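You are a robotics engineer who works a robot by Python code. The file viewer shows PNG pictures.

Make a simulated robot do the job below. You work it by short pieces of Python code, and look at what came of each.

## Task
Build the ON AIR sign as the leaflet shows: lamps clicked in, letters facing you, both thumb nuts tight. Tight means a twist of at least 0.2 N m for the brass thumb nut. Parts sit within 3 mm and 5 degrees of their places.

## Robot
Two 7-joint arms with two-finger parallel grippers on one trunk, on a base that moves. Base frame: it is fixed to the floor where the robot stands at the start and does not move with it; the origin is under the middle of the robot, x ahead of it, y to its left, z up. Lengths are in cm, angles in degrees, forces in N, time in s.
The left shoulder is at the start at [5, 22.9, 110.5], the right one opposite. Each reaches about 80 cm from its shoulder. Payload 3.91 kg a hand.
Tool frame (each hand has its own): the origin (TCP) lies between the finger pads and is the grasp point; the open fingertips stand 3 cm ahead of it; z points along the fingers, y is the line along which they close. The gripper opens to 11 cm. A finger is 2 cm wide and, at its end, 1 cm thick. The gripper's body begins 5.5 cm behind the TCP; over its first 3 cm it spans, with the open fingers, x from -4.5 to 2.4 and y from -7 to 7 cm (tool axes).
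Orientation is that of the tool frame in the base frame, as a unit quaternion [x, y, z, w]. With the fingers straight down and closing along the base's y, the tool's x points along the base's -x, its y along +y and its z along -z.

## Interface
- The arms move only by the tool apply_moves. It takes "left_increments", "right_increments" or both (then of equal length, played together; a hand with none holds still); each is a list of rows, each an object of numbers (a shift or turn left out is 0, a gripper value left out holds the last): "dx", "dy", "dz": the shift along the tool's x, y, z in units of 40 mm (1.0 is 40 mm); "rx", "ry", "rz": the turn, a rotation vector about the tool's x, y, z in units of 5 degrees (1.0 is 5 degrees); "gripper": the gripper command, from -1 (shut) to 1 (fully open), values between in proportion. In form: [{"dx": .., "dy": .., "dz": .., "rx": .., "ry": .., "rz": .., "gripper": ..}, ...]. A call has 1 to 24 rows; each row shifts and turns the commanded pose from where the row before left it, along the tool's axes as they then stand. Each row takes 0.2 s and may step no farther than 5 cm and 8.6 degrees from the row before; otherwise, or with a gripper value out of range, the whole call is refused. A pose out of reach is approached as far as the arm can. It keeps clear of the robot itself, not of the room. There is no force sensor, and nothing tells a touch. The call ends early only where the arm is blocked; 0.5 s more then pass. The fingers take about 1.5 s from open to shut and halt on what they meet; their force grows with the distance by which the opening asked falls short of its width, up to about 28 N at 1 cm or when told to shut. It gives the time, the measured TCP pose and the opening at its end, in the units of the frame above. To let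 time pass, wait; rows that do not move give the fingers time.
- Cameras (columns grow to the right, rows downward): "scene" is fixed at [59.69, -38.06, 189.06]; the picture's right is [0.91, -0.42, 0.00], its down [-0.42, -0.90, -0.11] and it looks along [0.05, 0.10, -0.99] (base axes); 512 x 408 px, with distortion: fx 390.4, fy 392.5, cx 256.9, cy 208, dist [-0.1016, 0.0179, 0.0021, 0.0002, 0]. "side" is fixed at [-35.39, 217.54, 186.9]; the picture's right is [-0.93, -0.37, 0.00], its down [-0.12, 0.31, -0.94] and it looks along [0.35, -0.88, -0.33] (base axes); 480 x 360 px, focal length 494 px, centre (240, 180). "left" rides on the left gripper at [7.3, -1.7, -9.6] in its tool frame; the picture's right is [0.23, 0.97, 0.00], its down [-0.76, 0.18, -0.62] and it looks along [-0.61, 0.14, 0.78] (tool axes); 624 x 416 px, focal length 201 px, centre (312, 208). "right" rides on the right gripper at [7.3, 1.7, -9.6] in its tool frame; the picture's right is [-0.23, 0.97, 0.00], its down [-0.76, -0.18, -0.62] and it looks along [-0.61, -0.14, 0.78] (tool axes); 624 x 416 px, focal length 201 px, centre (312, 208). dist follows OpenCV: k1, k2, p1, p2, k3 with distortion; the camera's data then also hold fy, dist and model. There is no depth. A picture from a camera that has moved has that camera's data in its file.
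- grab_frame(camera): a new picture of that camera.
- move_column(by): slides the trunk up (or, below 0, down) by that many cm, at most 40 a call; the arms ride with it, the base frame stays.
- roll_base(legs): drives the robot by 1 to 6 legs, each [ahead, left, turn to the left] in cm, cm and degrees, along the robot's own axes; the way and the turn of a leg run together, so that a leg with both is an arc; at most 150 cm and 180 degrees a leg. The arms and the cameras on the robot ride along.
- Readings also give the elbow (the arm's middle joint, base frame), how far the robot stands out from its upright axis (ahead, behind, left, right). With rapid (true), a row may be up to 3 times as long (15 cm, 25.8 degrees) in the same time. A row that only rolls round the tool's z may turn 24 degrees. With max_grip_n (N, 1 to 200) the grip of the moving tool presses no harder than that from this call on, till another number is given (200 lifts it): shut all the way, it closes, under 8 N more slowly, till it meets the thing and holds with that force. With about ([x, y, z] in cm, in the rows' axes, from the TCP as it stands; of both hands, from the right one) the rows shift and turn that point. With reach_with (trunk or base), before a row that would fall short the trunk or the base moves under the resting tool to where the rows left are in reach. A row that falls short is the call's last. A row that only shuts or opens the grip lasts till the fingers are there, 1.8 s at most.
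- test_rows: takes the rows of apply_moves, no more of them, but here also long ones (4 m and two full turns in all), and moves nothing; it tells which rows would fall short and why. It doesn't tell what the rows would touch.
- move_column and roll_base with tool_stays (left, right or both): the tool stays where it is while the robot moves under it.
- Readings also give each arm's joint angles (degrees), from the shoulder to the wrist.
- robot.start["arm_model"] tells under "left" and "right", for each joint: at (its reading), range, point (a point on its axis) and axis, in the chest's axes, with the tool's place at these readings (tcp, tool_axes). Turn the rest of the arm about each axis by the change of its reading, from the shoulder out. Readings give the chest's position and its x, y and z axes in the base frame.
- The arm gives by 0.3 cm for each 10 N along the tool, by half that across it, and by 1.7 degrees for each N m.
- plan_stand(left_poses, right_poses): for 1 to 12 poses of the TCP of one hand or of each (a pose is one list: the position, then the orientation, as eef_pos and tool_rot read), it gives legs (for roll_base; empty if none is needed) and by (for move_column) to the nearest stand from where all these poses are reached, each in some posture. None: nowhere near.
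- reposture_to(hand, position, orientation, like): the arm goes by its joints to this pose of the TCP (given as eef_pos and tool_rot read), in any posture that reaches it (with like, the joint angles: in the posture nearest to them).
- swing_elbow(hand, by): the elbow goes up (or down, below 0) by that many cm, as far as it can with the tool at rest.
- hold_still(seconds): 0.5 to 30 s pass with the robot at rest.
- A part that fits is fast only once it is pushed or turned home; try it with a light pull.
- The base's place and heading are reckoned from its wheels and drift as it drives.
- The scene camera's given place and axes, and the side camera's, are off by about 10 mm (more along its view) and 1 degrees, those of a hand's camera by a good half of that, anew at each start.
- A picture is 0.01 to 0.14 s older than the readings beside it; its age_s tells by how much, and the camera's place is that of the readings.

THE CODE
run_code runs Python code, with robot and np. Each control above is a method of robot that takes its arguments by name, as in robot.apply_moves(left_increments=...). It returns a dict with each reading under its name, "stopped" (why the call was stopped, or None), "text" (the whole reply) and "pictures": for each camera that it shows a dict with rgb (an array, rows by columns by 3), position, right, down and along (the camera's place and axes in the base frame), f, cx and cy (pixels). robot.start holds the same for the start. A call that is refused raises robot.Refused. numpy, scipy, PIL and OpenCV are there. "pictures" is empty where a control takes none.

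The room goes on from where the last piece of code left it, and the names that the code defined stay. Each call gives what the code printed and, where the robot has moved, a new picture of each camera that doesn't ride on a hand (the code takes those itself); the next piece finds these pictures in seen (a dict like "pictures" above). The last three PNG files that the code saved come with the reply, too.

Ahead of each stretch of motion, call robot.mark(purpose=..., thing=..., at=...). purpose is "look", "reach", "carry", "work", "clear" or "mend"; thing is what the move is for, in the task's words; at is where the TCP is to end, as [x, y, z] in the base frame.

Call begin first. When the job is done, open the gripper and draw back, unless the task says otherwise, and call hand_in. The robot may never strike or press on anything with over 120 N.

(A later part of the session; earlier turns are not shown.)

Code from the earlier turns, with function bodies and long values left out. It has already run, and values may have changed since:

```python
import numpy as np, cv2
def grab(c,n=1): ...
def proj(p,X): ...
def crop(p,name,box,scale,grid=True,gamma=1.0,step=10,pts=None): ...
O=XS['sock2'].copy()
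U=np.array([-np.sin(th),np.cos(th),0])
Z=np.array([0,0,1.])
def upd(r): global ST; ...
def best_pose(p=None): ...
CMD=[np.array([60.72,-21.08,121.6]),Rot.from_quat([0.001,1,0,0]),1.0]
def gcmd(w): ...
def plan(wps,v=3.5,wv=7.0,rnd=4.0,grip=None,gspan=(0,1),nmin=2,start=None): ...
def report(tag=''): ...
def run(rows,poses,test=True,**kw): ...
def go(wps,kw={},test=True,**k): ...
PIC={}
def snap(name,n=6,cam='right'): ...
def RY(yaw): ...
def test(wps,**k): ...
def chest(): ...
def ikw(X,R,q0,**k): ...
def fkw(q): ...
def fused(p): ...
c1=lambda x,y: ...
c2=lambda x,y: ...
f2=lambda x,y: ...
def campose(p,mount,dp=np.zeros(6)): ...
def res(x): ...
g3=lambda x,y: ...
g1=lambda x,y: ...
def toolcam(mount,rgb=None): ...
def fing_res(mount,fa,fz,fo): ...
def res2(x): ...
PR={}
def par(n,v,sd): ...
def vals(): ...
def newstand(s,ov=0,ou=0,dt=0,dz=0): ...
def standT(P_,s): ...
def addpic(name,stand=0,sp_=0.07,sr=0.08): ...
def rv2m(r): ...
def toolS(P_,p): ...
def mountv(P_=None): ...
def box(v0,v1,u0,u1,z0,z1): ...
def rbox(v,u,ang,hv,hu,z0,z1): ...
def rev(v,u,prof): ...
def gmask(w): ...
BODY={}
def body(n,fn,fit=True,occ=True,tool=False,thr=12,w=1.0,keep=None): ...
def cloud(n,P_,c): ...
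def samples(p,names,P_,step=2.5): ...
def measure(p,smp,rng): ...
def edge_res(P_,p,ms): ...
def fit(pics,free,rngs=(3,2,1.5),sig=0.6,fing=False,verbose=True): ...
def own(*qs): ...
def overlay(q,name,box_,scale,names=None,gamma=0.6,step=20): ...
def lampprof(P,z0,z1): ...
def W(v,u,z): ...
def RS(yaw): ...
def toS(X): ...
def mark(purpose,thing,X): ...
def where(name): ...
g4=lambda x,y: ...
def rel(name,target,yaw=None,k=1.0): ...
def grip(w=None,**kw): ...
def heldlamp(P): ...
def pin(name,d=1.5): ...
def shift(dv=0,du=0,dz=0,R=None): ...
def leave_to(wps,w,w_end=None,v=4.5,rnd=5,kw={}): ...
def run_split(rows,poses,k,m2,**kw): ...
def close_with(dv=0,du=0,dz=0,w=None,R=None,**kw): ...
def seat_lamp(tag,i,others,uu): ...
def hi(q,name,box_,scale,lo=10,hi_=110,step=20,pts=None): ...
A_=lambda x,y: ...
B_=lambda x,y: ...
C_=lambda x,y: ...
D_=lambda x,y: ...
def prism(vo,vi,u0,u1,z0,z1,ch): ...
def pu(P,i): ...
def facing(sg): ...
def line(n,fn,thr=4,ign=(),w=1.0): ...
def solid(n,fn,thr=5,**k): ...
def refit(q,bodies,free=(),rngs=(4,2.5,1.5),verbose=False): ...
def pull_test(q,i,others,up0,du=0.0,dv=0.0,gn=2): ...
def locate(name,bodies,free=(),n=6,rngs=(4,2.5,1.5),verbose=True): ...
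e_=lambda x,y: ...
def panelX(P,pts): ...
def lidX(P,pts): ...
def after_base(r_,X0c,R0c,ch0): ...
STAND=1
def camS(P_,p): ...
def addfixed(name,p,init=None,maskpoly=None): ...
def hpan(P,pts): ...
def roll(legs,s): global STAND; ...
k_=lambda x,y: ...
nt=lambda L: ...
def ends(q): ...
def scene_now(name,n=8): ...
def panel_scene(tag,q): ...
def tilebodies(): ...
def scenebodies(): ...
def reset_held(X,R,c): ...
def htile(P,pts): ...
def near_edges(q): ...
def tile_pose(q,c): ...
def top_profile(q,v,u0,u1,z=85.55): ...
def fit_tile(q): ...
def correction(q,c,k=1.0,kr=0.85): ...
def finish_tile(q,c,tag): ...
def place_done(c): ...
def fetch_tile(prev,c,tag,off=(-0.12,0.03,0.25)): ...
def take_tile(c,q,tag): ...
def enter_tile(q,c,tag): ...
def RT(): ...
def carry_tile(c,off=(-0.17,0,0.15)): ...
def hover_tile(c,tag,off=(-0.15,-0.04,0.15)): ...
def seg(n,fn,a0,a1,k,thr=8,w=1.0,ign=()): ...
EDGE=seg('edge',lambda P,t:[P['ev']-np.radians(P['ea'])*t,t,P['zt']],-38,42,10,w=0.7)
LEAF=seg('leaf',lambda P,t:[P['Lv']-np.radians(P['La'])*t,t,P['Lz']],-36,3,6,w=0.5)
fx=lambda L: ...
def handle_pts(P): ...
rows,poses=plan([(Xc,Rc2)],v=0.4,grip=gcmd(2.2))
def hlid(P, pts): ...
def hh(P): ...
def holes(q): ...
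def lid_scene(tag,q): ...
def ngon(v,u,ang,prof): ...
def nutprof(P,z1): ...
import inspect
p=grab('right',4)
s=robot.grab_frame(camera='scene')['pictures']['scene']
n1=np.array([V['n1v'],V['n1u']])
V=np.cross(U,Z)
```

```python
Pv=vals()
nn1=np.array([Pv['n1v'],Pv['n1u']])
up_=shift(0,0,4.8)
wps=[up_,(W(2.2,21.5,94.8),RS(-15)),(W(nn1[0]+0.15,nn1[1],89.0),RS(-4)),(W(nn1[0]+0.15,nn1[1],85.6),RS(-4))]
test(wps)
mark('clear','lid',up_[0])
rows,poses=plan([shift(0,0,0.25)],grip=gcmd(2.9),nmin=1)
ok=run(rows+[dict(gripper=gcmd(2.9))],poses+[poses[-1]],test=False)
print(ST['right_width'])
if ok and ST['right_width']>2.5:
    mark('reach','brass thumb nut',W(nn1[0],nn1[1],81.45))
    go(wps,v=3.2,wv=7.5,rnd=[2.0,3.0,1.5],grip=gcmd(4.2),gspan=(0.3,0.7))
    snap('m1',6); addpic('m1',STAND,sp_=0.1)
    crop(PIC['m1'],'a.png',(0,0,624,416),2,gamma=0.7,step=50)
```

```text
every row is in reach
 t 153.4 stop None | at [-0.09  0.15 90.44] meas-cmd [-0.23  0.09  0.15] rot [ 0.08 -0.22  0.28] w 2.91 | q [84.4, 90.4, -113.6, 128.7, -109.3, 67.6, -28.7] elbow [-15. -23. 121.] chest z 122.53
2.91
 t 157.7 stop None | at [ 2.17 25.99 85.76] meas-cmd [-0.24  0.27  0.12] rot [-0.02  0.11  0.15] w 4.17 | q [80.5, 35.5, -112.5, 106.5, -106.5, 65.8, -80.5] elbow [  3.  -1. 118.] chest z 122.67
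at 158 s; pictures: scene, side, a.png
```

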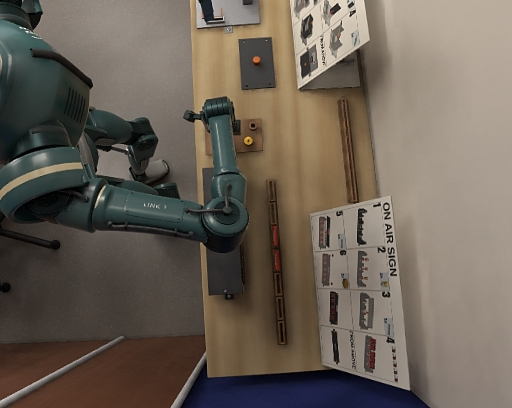

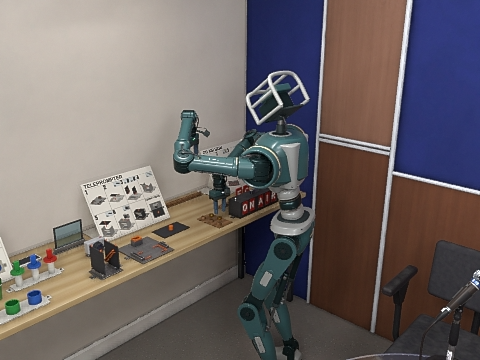

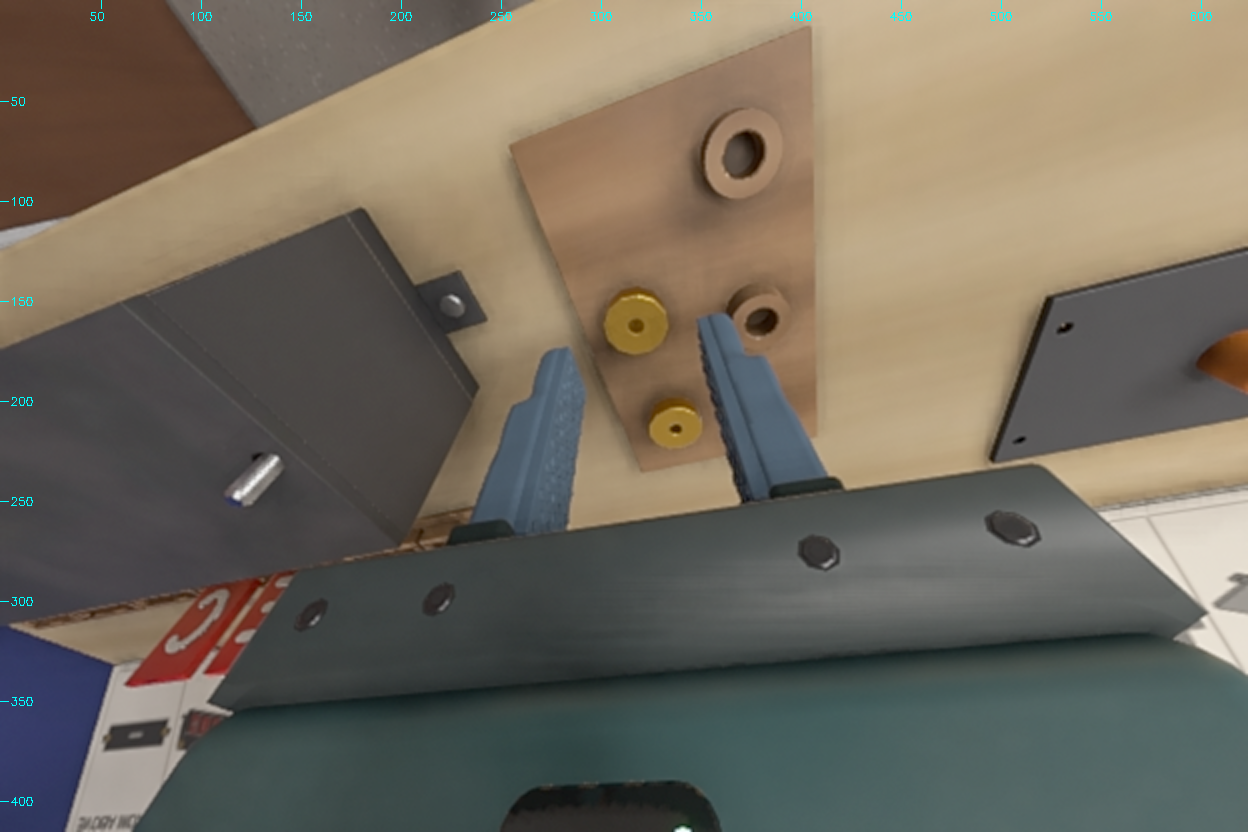

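```python
print([k for k in PR if k.startswith('O')])
par('Ov',0.03,0.15); par('Ou',0.0,0.15); par('Oa',0,0.4); par('Oz',86.8,0.1)
body('olid',lambda P:rbox(P['Ov'],P['Ou'],P['Oa'],P['dhv'],P['dhu'],86.53,P['Oz']),thr=6,w=0.7)
body('ohandle',lambda P:box(-0.8,0.8,-3.8,3.8,86.8,89.3),fit=False)
print(Pv['dhv'],Pv['dhu'],EDGE,LEAF)
NB=['tray','tlid','gnut1','gnut2','nuth1','nuth2','plate','wallL','wallR','studL','studR','olid','ohandle']+list(EDGE)
fit({'m1':NB},own('m1')+['Ov','Ou','Oa','Oz'],rngs=(4,2.5,1.5)); where('m1')
print({k:round(vals()[k],3) for k in ['Ov','Ou','Oa','Oz']})
overlay('m1','a.png',(60,0,440,280),3.4)
overlay('m1','b.png',(285,130,365,235),9,step=10)
crop(PIC['m1'],'c.png',(285,130,365,235),9,gamma=0.8)
```

```text
[]
4.4216798313312475 16.852611034175343 ['edge0', 'edge1', 'edge2', 'edge3', 'edge4', 'edge5', 'edge6', 'edge7', 'edge8', 'edge9'] ['leaf0', 'leaf1', 'leaf2', 'leaf3', 'leaf4', 'leaf5']
m1 728 mad 0.10 dp [-0.27 -0.06  0.02  0.14  0.02  0.09]
Ov -0.001±0.040; Ou -0.009±0.038; Oa 0.150±0.152; Oz 86.985±0.026
m1 TCP in sign frame [ 2.251 25.608 85.678] actual-cmd [-0.441  0.065  0.078] rot err [0.098 0.194 0.229] yaw -3.77 z axis [-0.194  0.098]
{'Ov': np.float64(-0.001), 'Ou': np.float64(-0.009), 'Oa': np.float64(0.15), 'Oz': np.float64(86.985)}
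at 158 s; pictures: a.png, b.png, c.png
```

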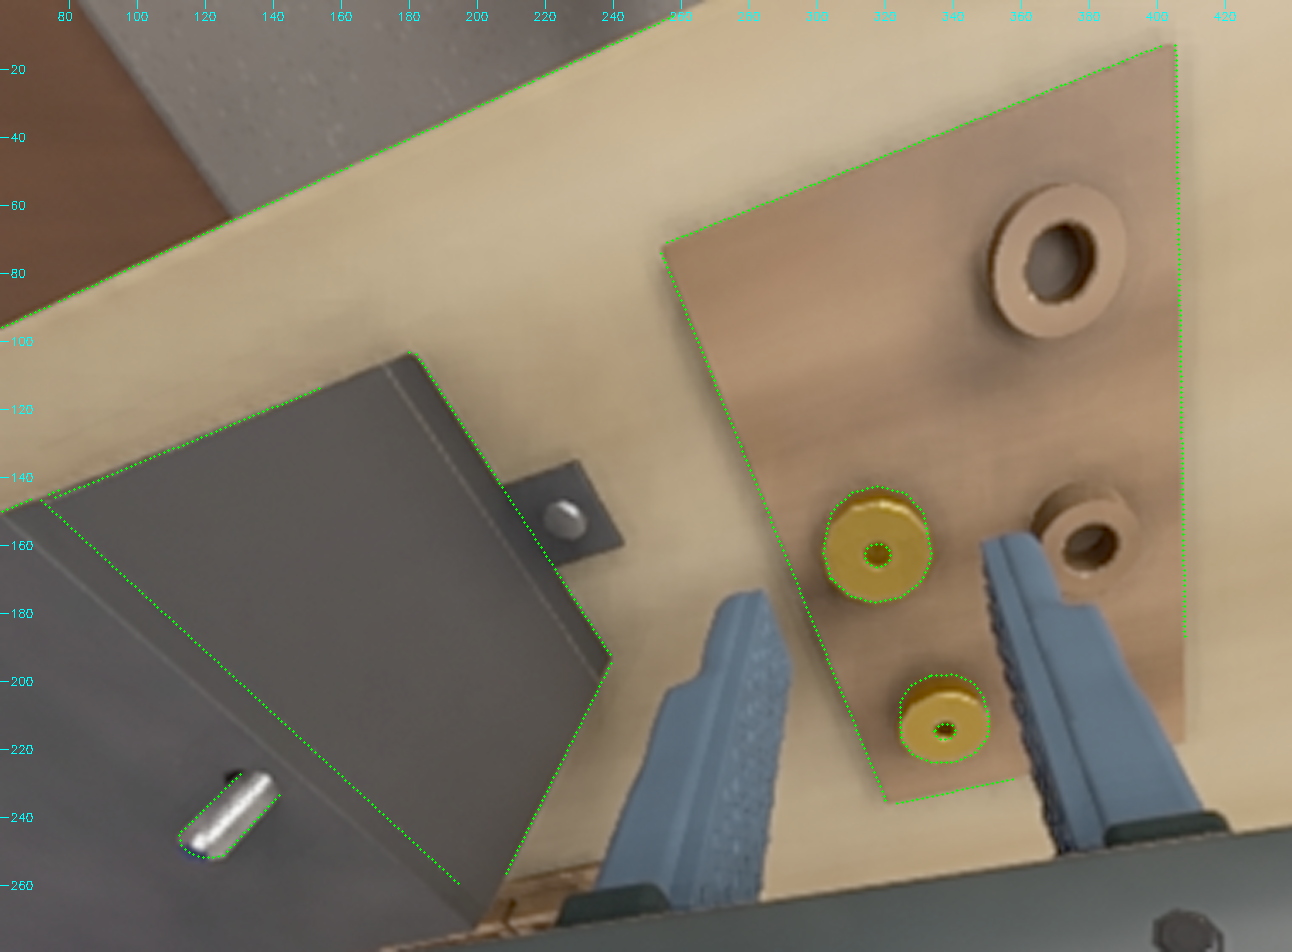

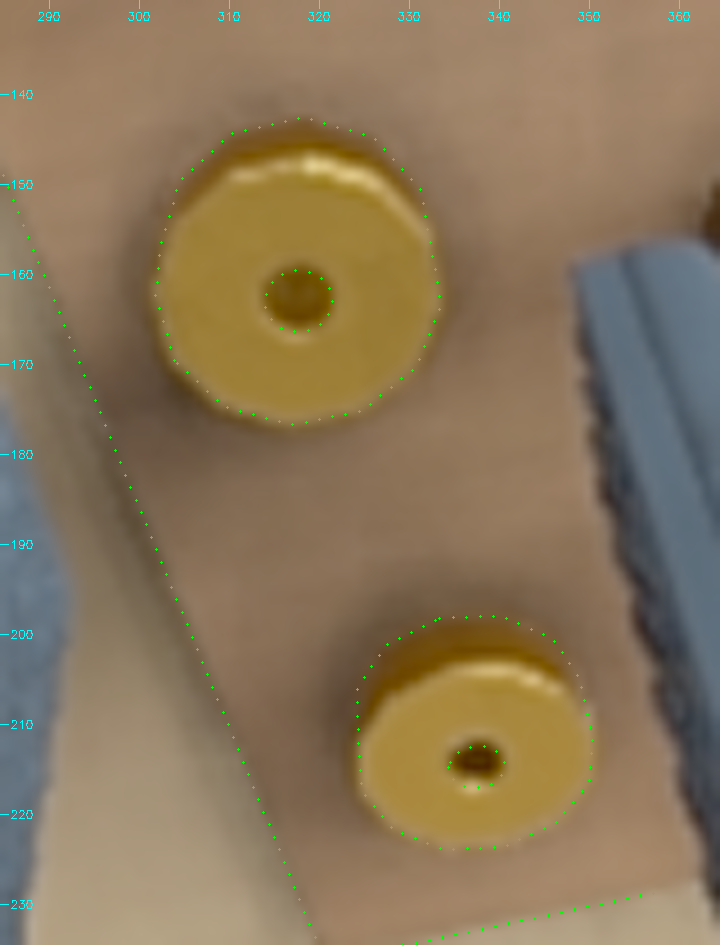

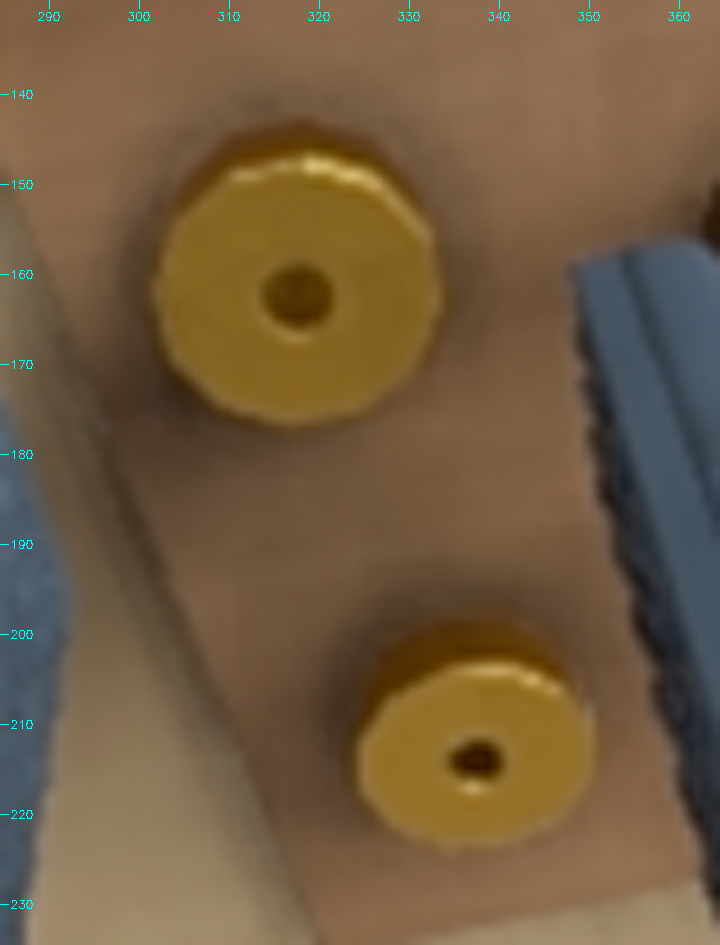

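```python
p=PIC['m1']; Pv=vals()
cam=camS(Pv,p)
pts=[]
for z in [86.53,86.8,87.0]:
    for v in [-4.4,-2,0,2]:
        pts.append([v,16.85,z])
pts=np.array(pts)
print(cam if not isinstance(cam,dict) else {k:v for k,v in cam.items() if k!='rgb'})
img=p['rgb'].astype(np.float32)
sub=img[125:275,40:220]
sub=np.clip((sub-40)/(100-40),0,1)*255
q={'rgb':np.zeros_like(p['rgb'])}; q['rgb'][125:275,40:220]=sub.astype(np.uint8)
crop(q,'a.png',(40,125,220,275),7)
uv=proj(cam,pts); print(np.round(uv,1))
crop(q,'b.png',(40,125,220,275),7,pts=uv)
```

```text
{'position': array([-4.517, 27.299, 94.54 ]), 'right': array([ 0.297,  0.955, -0.005]), 'down': array([ 0.748, -0.23 ,  0.623]), 'along': array([ 0.593, -0.189, -0.782]), 'f': 200.6, 'cx': 311.5, 'cy': 207.5, 'X': array([ 2.251, 25.608, 85.678]), 'R': array([[-0.998,  0.066, -0.003],
       [ 0.066,  0.998,  0.002],
       [ 0.003,  0.001, -1.   ]])}
[[ 72.6 147.1]
 [122.2 192.9]
 [153.7 222. ]
 [179.  245.3]
 [ 66.3 149.7]
 [118.  196.2]
 [150.6 225.4]
 [176.7 248.9]
 [ 61.5 151.7]
 [114.8 198.6]
 [148.2 228.1]
 [174.9 251.5]]
at 158 s; pictures: a.png, b.png
```

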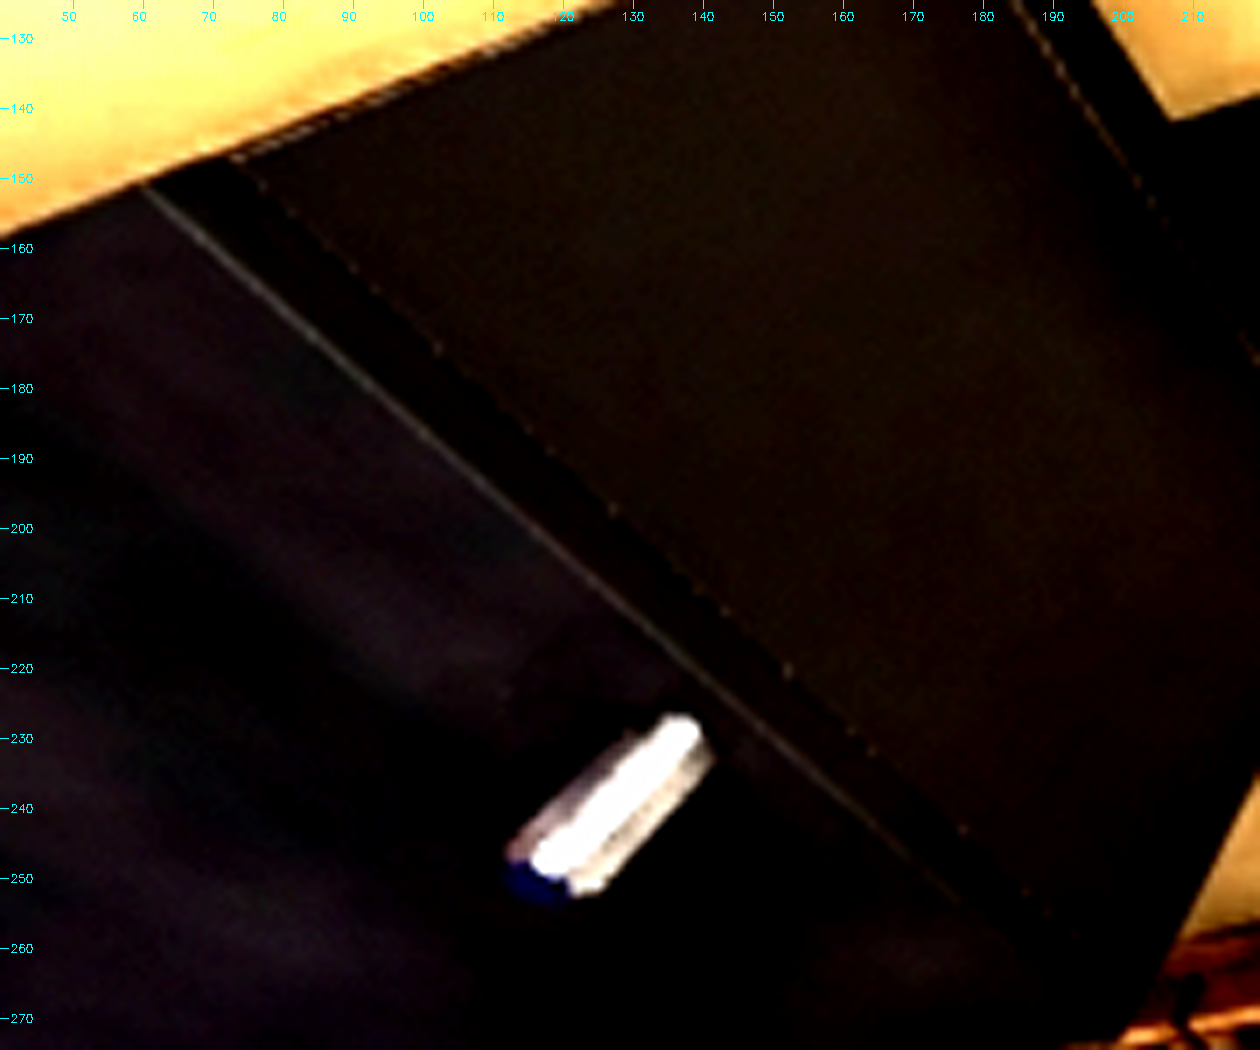

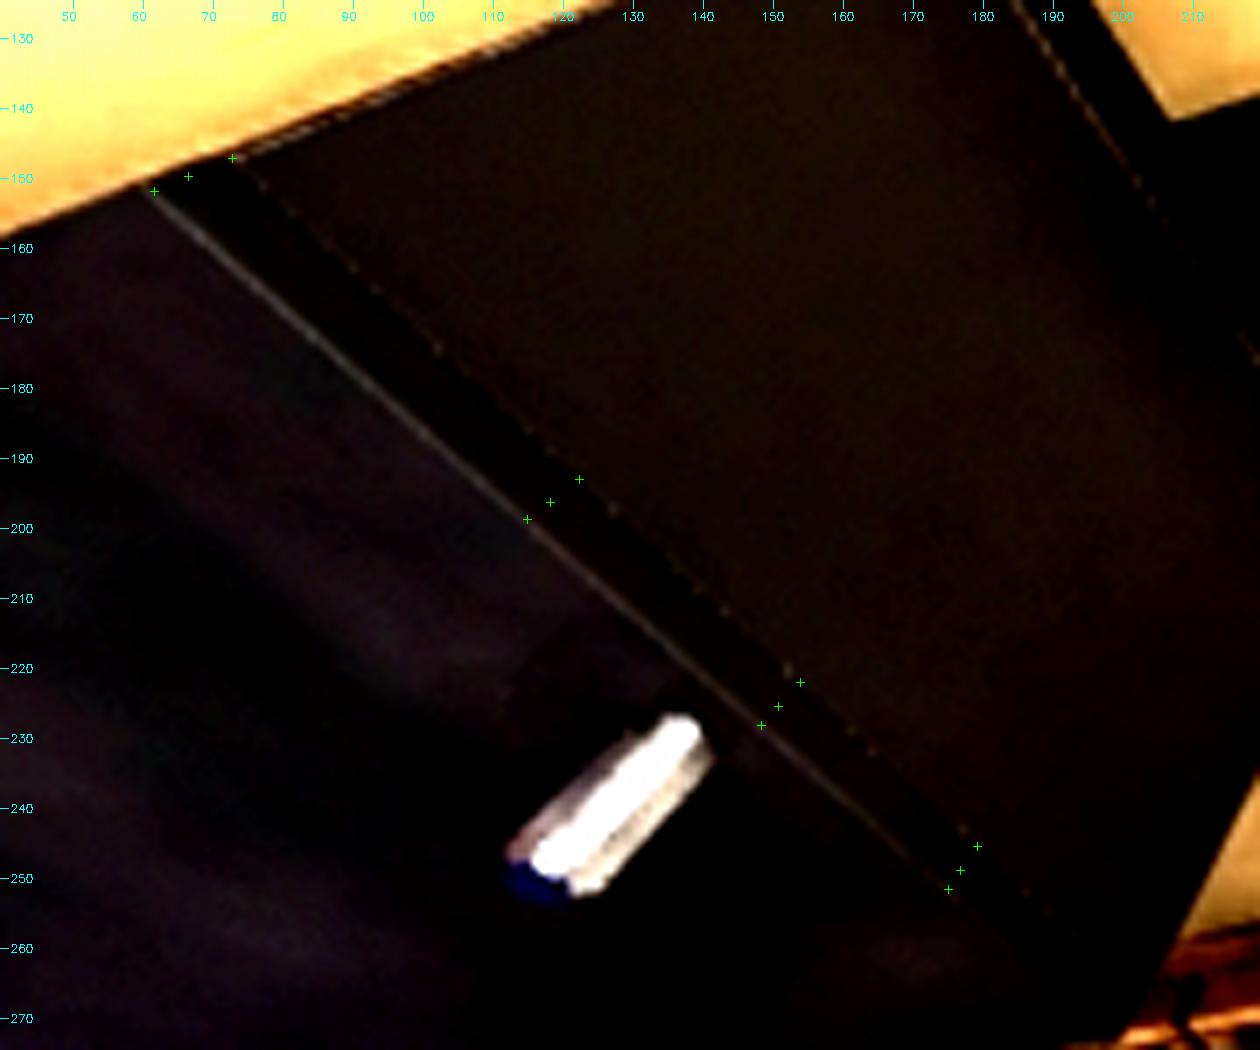

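```python
PR['Oz'][0]=87.0; PR['Oz'][1]=87.0
print(PR['Oz'])
go([rel('m1',(nn1[0],nn1[1],81.45),yaw=-4)],v=1.2,grip=gcmd(3.6),gspan=(0,0.6))
locate('m2',NB)
overlay('m2','a.png',(160,0,460,280),4)
```

```text
[87.0, 87.0, 0.1]
 t 159.1 stop None | at [ 2.35 25.91 81.52] meas-cmd [-0.35  0.25  0.11] rot [0.11 0.08 0.02] w 3.68 | q [75.7, 33.4, -114.1, 101.0, -110.1, 62.0, -80.9] elbow [  3.  -0. 115.] chest z 122.67
m2 569 mad 0.13 dp [-0.24 -0.05  0.05  0.06  0.01  0.12]

m2 TCP in sign frame [ 2.509 25.526 81.457] actual-cmd [-0.473  0.048  0.085] rot err [0.144 0.108 0.169] yaw -4.06 z axis [0.086 0.046]
at 159 s; pictures: scene, side, a.png
```

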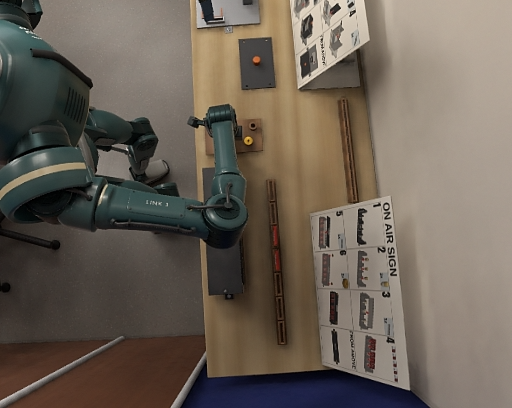

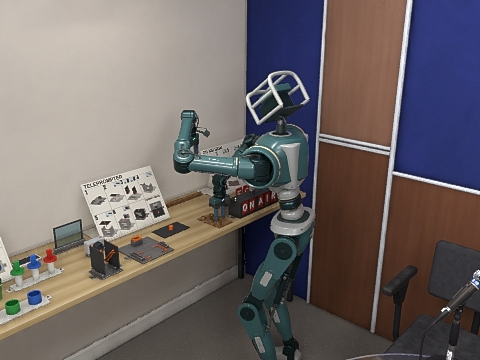

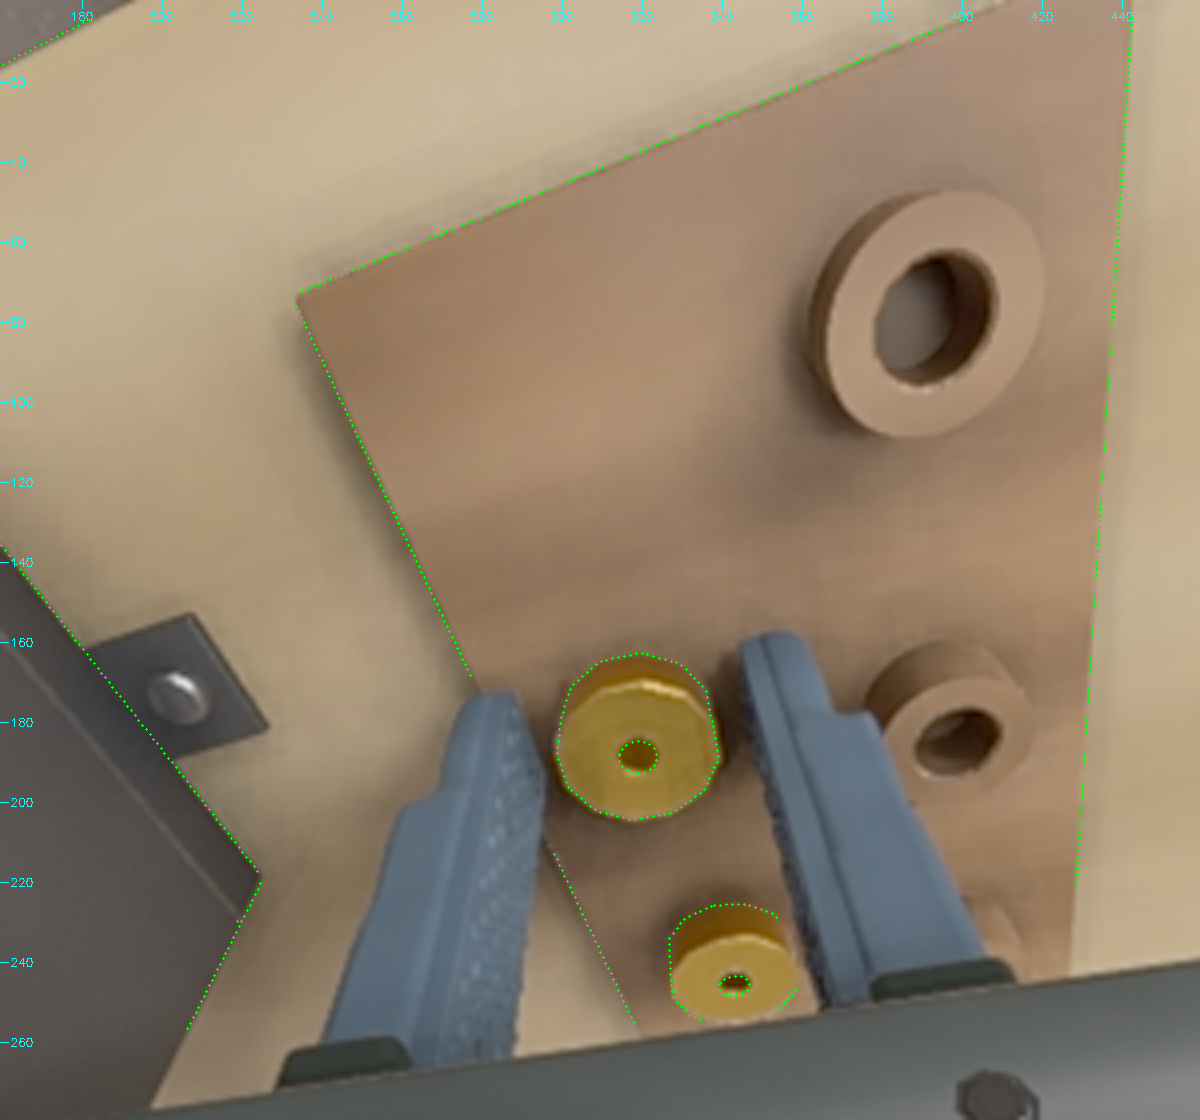

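```python
grip()
locate('m3',[b for b in NB if b not in('gnut1','nuth1')])
p=PIC['m3']; Pv=vals(); X_,R_=toolS(Pv,p)
w_=ST['right_width']/2
tp=np.array([[sx,sy*w_,z] for sx in(-1,1) for sy in(-1,1) for z in (3.0,1.8)])
uv=proj(camS(Pv,p),X_+tp@R_.T)
overlay('m3','a.png',(270,140,370,230),10,names=['gnut1','nuth1'],step=10)
crop(p,'b.png',(270,140,370,230),10,gamma=0.8,pts=uv)
```

```text
t 159.9 stop None | at [ 2.36 25.91 81.52] meas-cmd [-0.34  0.25  0.11] rot [ 0.13 -0.03  0.02] w 2.46 | q [75.7, 33.4, -114.1, 101.0, -110.2, 62.0, -80.9] elbow [  3.  -0. 115.] chest z 122.67
m3 345 mad 0.17 dp [-0.19 -0.07  0.04  0.13  0.11  0.21]

m3 TCP in sign frame [ 2.572 25.525 81.452] actual-cmd [-0.41   0.048  0.08 ] rot err [0.186 0.17  0.248] yaw -3.98 z axis [0.024 0.087]
at 160 s; pictures: scene, side, a.png, b.png
```

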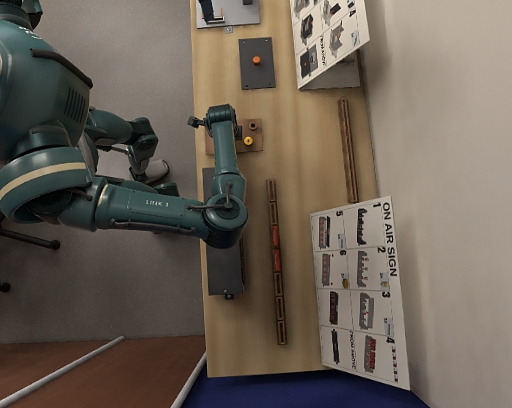

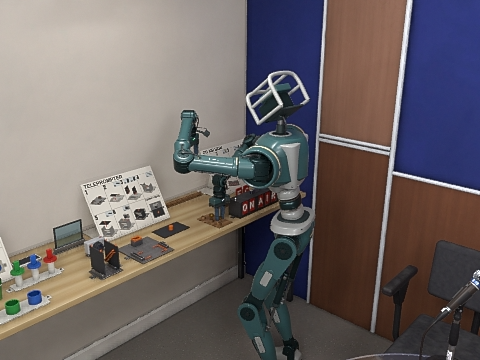

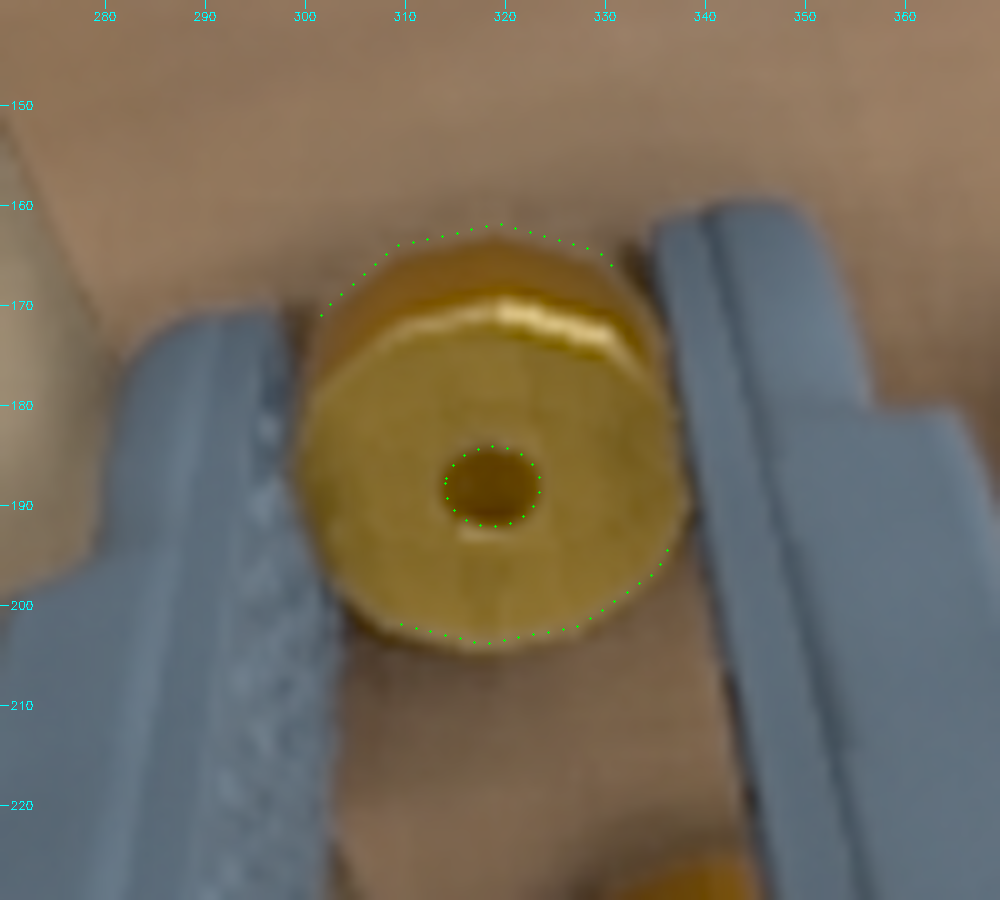

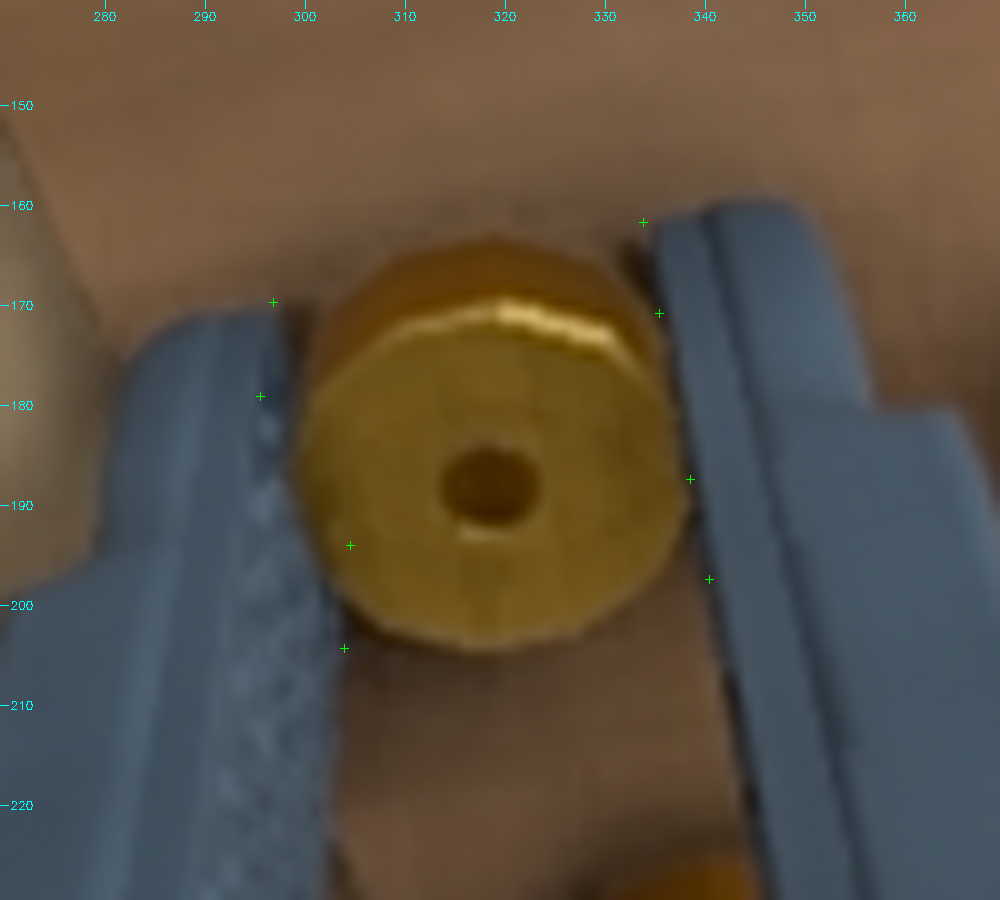

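```python
print([k for k in PR if k.startswith('K')])
Pv=vals()
sL=np.array([Pv['sLv'],Pv['sLu']]); sR=np.array([Pv['sRv'],Pv['sRu']])
wps=[shift(0,0,3.0),(W(2.3,24.5,94.2),RS(38)),(W(sL[0]+0.3,sL[1],94.0),RS(74)),(W(sL[0]+0.3,sL[1],93.0),RS(74))]
test(wps)
mark('carry','brass thumb nut',W(sL[0],sL[1],91.5))
go(wps,v=3.0,wv=7.5,rnd=[2.0,3.0,0.8])
snap('m4',6); addpic('m4',STAND,sp_=0.1)
crop(PIC['m4'],'a.png',(0,0,624,416),2,gamma=0.7,step=50)
print(ST["right joints allow a turn about the tool's z of"])
```

```text
[]
every row is in reach
 t 163.5 stop None | at [-0.06 15.99 93.18] meas-cmd [-0.18 -0.09  0.14] rot [-0.   -0.    0.21] w 2.46 | q [96.3, 57.4, -118.9, 128.0, -102.3, 69.4, -162.7] elbow [ -1. -12. 123.] chest z 121.99
[340.0, -10.0]
at 164 s; pictures: scene, side, a.png
```

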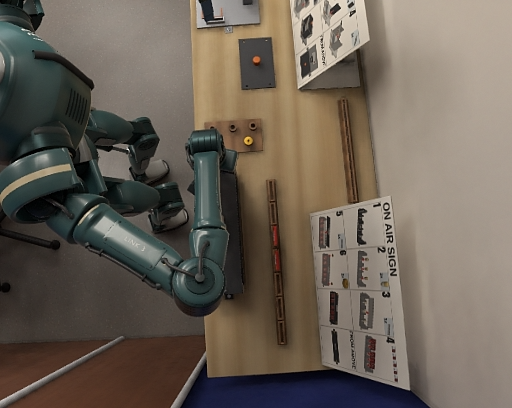

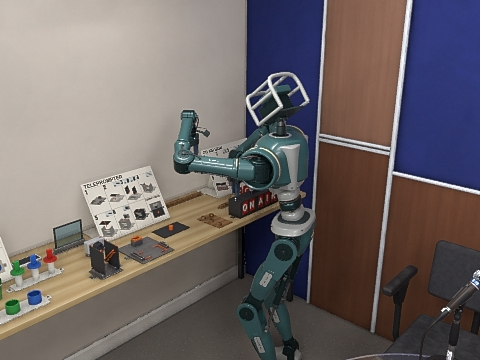

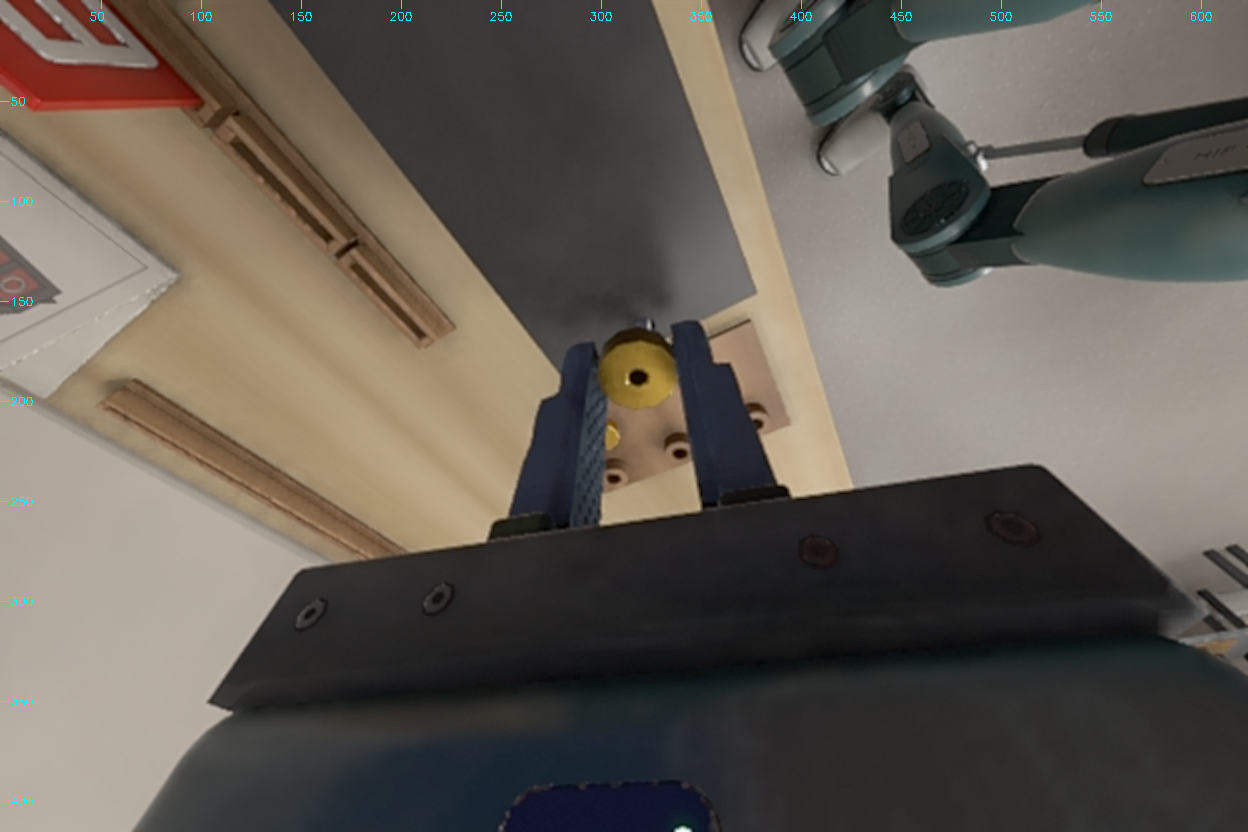

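```python
par('Kx',0,0.15); par('Ky',0,0.1); par('Kz',1.76,0.03); par('Ka',15,6)
def knut(P):
    a_=np.radians(P['Ka'])+np.arange(12)*np.pi/6; z1=P['Kz']
    prof=[(P['Nr'],z1+(P['Nz']-P['Nz0'])),(P['Nr'],z1+P['Nc']),(P['Nr']-P['Nc'],z1)]
    return np.concatenate([np.stack([P['Kx']+r_*np.cos(a_),P['Ky']+r_*np.sin(a_),0*a_+z],1) for r_,z in prof])
body('knut',knut,tool=True,thr=6)
body('khole',lambda P:rev(P['Kx'],P['Ky'],[(P['rh'],P['Kz']+0.03)]),tool=True,occ=False,thr=8,w=0.5); BODY['khole']['ign']=('knut',); BODY['khole']['nomask']=True
SB=['tray','tlid','gnut2','nuth2','plate','wallL','wallR','studL','studR','olid','ohandle','tileE','tileC']+list(EDGE)+list(LEAF)
fit({'m4':SB+['knut','khole']},own('m4')+['Kx','Ky','Ka'],rngs=(4,2.5,1.5)); where('m4')
overlay('m4','a.png',(0,0,450,280),2.8)
overlay('m4','b.png',(280,130,380,220),10,step=10)
```

```text
m4 231 mad 0.10 dp [-0.14  0.   -0.11 -0.06  0.1   0.07]
Kx -0.021±0.011; Ky -0.023±0.017; Ka 14.502±2.624
m4 TCP in sign frame [ 0.073 15.79  92.989] actual-cmd [-0.242 -0.128 -0.011] rot err [-0.059  0.099  0.397] yaw 74.40 z axis [-0.098 -0.06 ]
at 164 s; pictures: a.png, b.png
```

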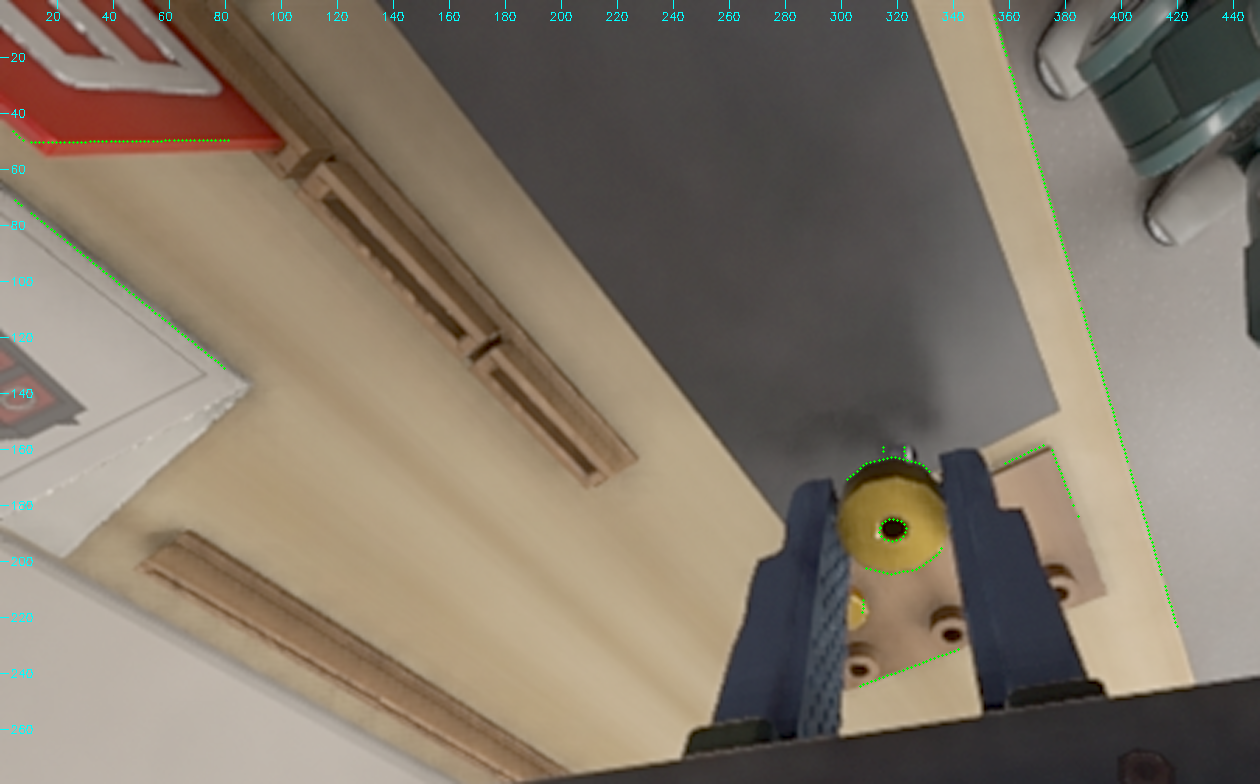

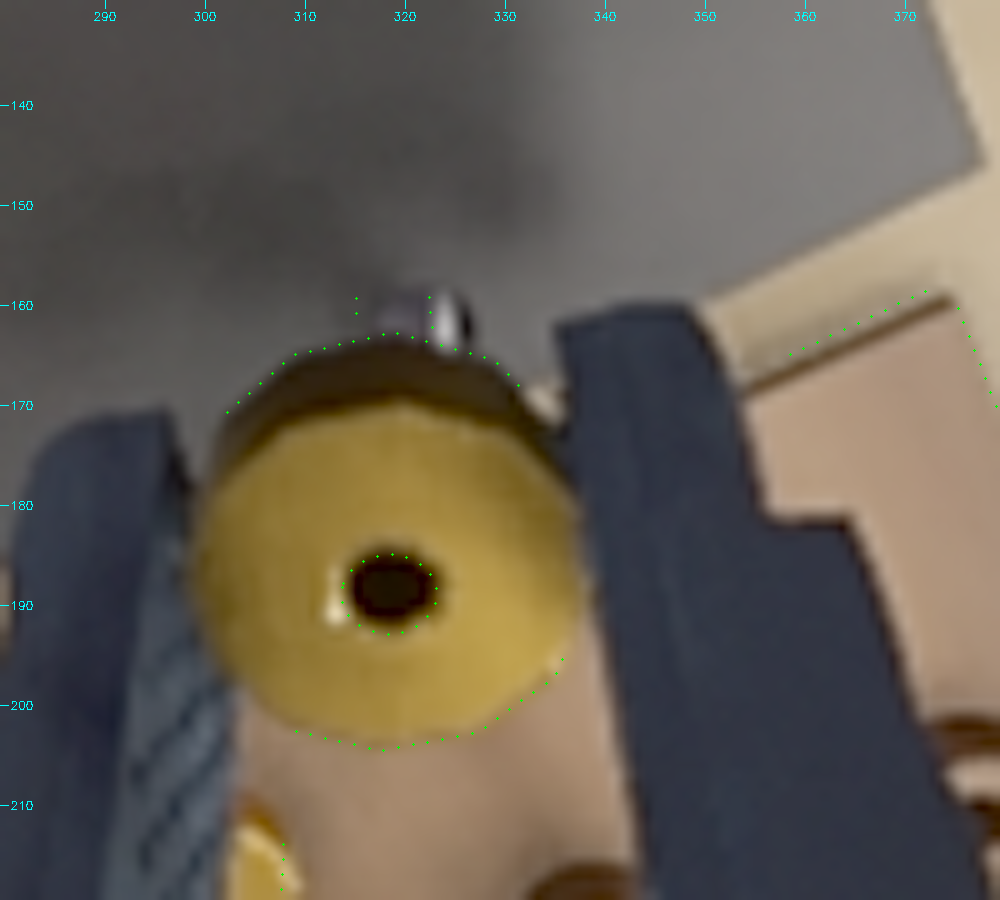

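```python
def oX(P,pts):
    a_=np.radians(P['Oa']); pts=np.array(pts,float)
    return np.stack([P['Ov']+pts[:,0]*np.cos(a_)-pts[:,1]*np.sin(a_),P['Ou']+pts[:,0]*np.sin(a_)+pts[:,1]*np.cos(a_),pts[:,2]],1)
par('Ohv',4.40,0.04); par('Ohu',16.82,0.04)
BODY['olid']['fn']=lambda P:oX(P,box(-P['Ohv'],P['Ohv'],-P['Ohu'],P['Ohu'],86.53,P['Oz'])); BODY['olid']['fit']=False
OE={'F':[],'B':[],'L':[],'R':[]}
us=np.linspace(-1,1,9)
for i in range(8):
    for k,s in(('F',-1),('B',1)):
        body(f'o{k}{i}',lambda P,i=i,s=s:oX(P,[[s*P['Ohv'],us[i]*P['Ohu'],P['Oz']],[s*P['Ohv'],us[i+1]*P['Ohu'],P['Oz']]]),occ=False,thr=10); BODY[f'o{k}{i}']['ign']=('olid',); OE[k].append(f'o{k}{i}')
for i,(a_,b_) in enumerate([(-1,0),(0,1)]):
    for k,s in(('L',1),('R',-1)):
        body(f'o{k}{i}',lambda P,a_=a_,b_=b_,s=s:oX(P,[[a_*P['Ohv'],s*P['Ohu'],P['Oz']],[b_*P['Ohv'],s*P['Ohu'],P['Oz']]]),occ=False,thr=10); BODY[f'o{k}{i}']['ign']=('olid',); OE[k].append(f'o{k}{i}')
def signb(q):
    C=camS(vals(),PIC[q])['position']; b=['plate','wallL','wallR','studL','studR','olid','ohandle']+list(EDGE)
    if C[0]>-4.3: b+=OE['F']
    if C[0]<4.3: b+=OE['B']
    if C[1]<16.7: b+=OE['L']
    if C[1]>-16.7: b+=OE['R']
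    return b
TB=['tray','tlid','gnut2','nuth2']
for q in ['m1','m2','m4']:
    for k in own(q): PR[k][0]=0
fit({'m1':signb('m1')+TB+['gnut1','nuth1'],'m2':signb('m2')+TB+['gnut1','nuth1'],'m4':signb('m4')+TB+['knut','khole']},own('m1')+own('m2')+own('m4')+['Kx','Ky','Ka','Ov','Ou','Oa','Ohv','Ohu'],rngs=(5,4,2.5,1.5)); where('m1'); where('m2'); where('m4')
overlay('m4','a.png',(100,0,450,280),3.5)
overlay('m4','b.png',(280,130,380,220),10,step=10)
```

```text
m1 701 mad 0.09 dp [-0.27 -0.06  0.01  0.14  0.01  0.09]
m2 663 mad 0.22 dp [-0.24 -0.05  0.06  0.13  0.12  0.05]
m4 323 mad 0.06 dp [-0.18 -0.27  0.13 -0.03  0.13  0.05]
Kx -0.021±0.011; Ky -0.023±0.017; Ka 14.521±2.618; Ov -0.016±0.017; Ou 0.121±0.050; Oa 0.132±0.071; Ohv 4.419±0.009; Ohu 16.829±0.039
m1 TCP in sign frame [ 2.249 25.607 85.673] actual-cmd [-0.443  0.064  0.073] rot err [0.105 0.182 0.223] yaw -3.78 z axis [-0.182  0.105]
m2 TCP in sign frame [ 2.511 25.521 81.47 ] actual-cmd [-0.471  0.043  0.098] rot err [0.167 0.235 0.097] yaw -4.13 z axis [-0.04   0.068]
m4 TCP in sign frame [ 0.132 15.518 93.236] actual-cmd [-0.184 -0.4    0.236] rot err [-0.034  0.139  0.372] yaw 74.37 z axis [-0.139 -0.035]
at 164 s; pictures: a.png, b.png
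```

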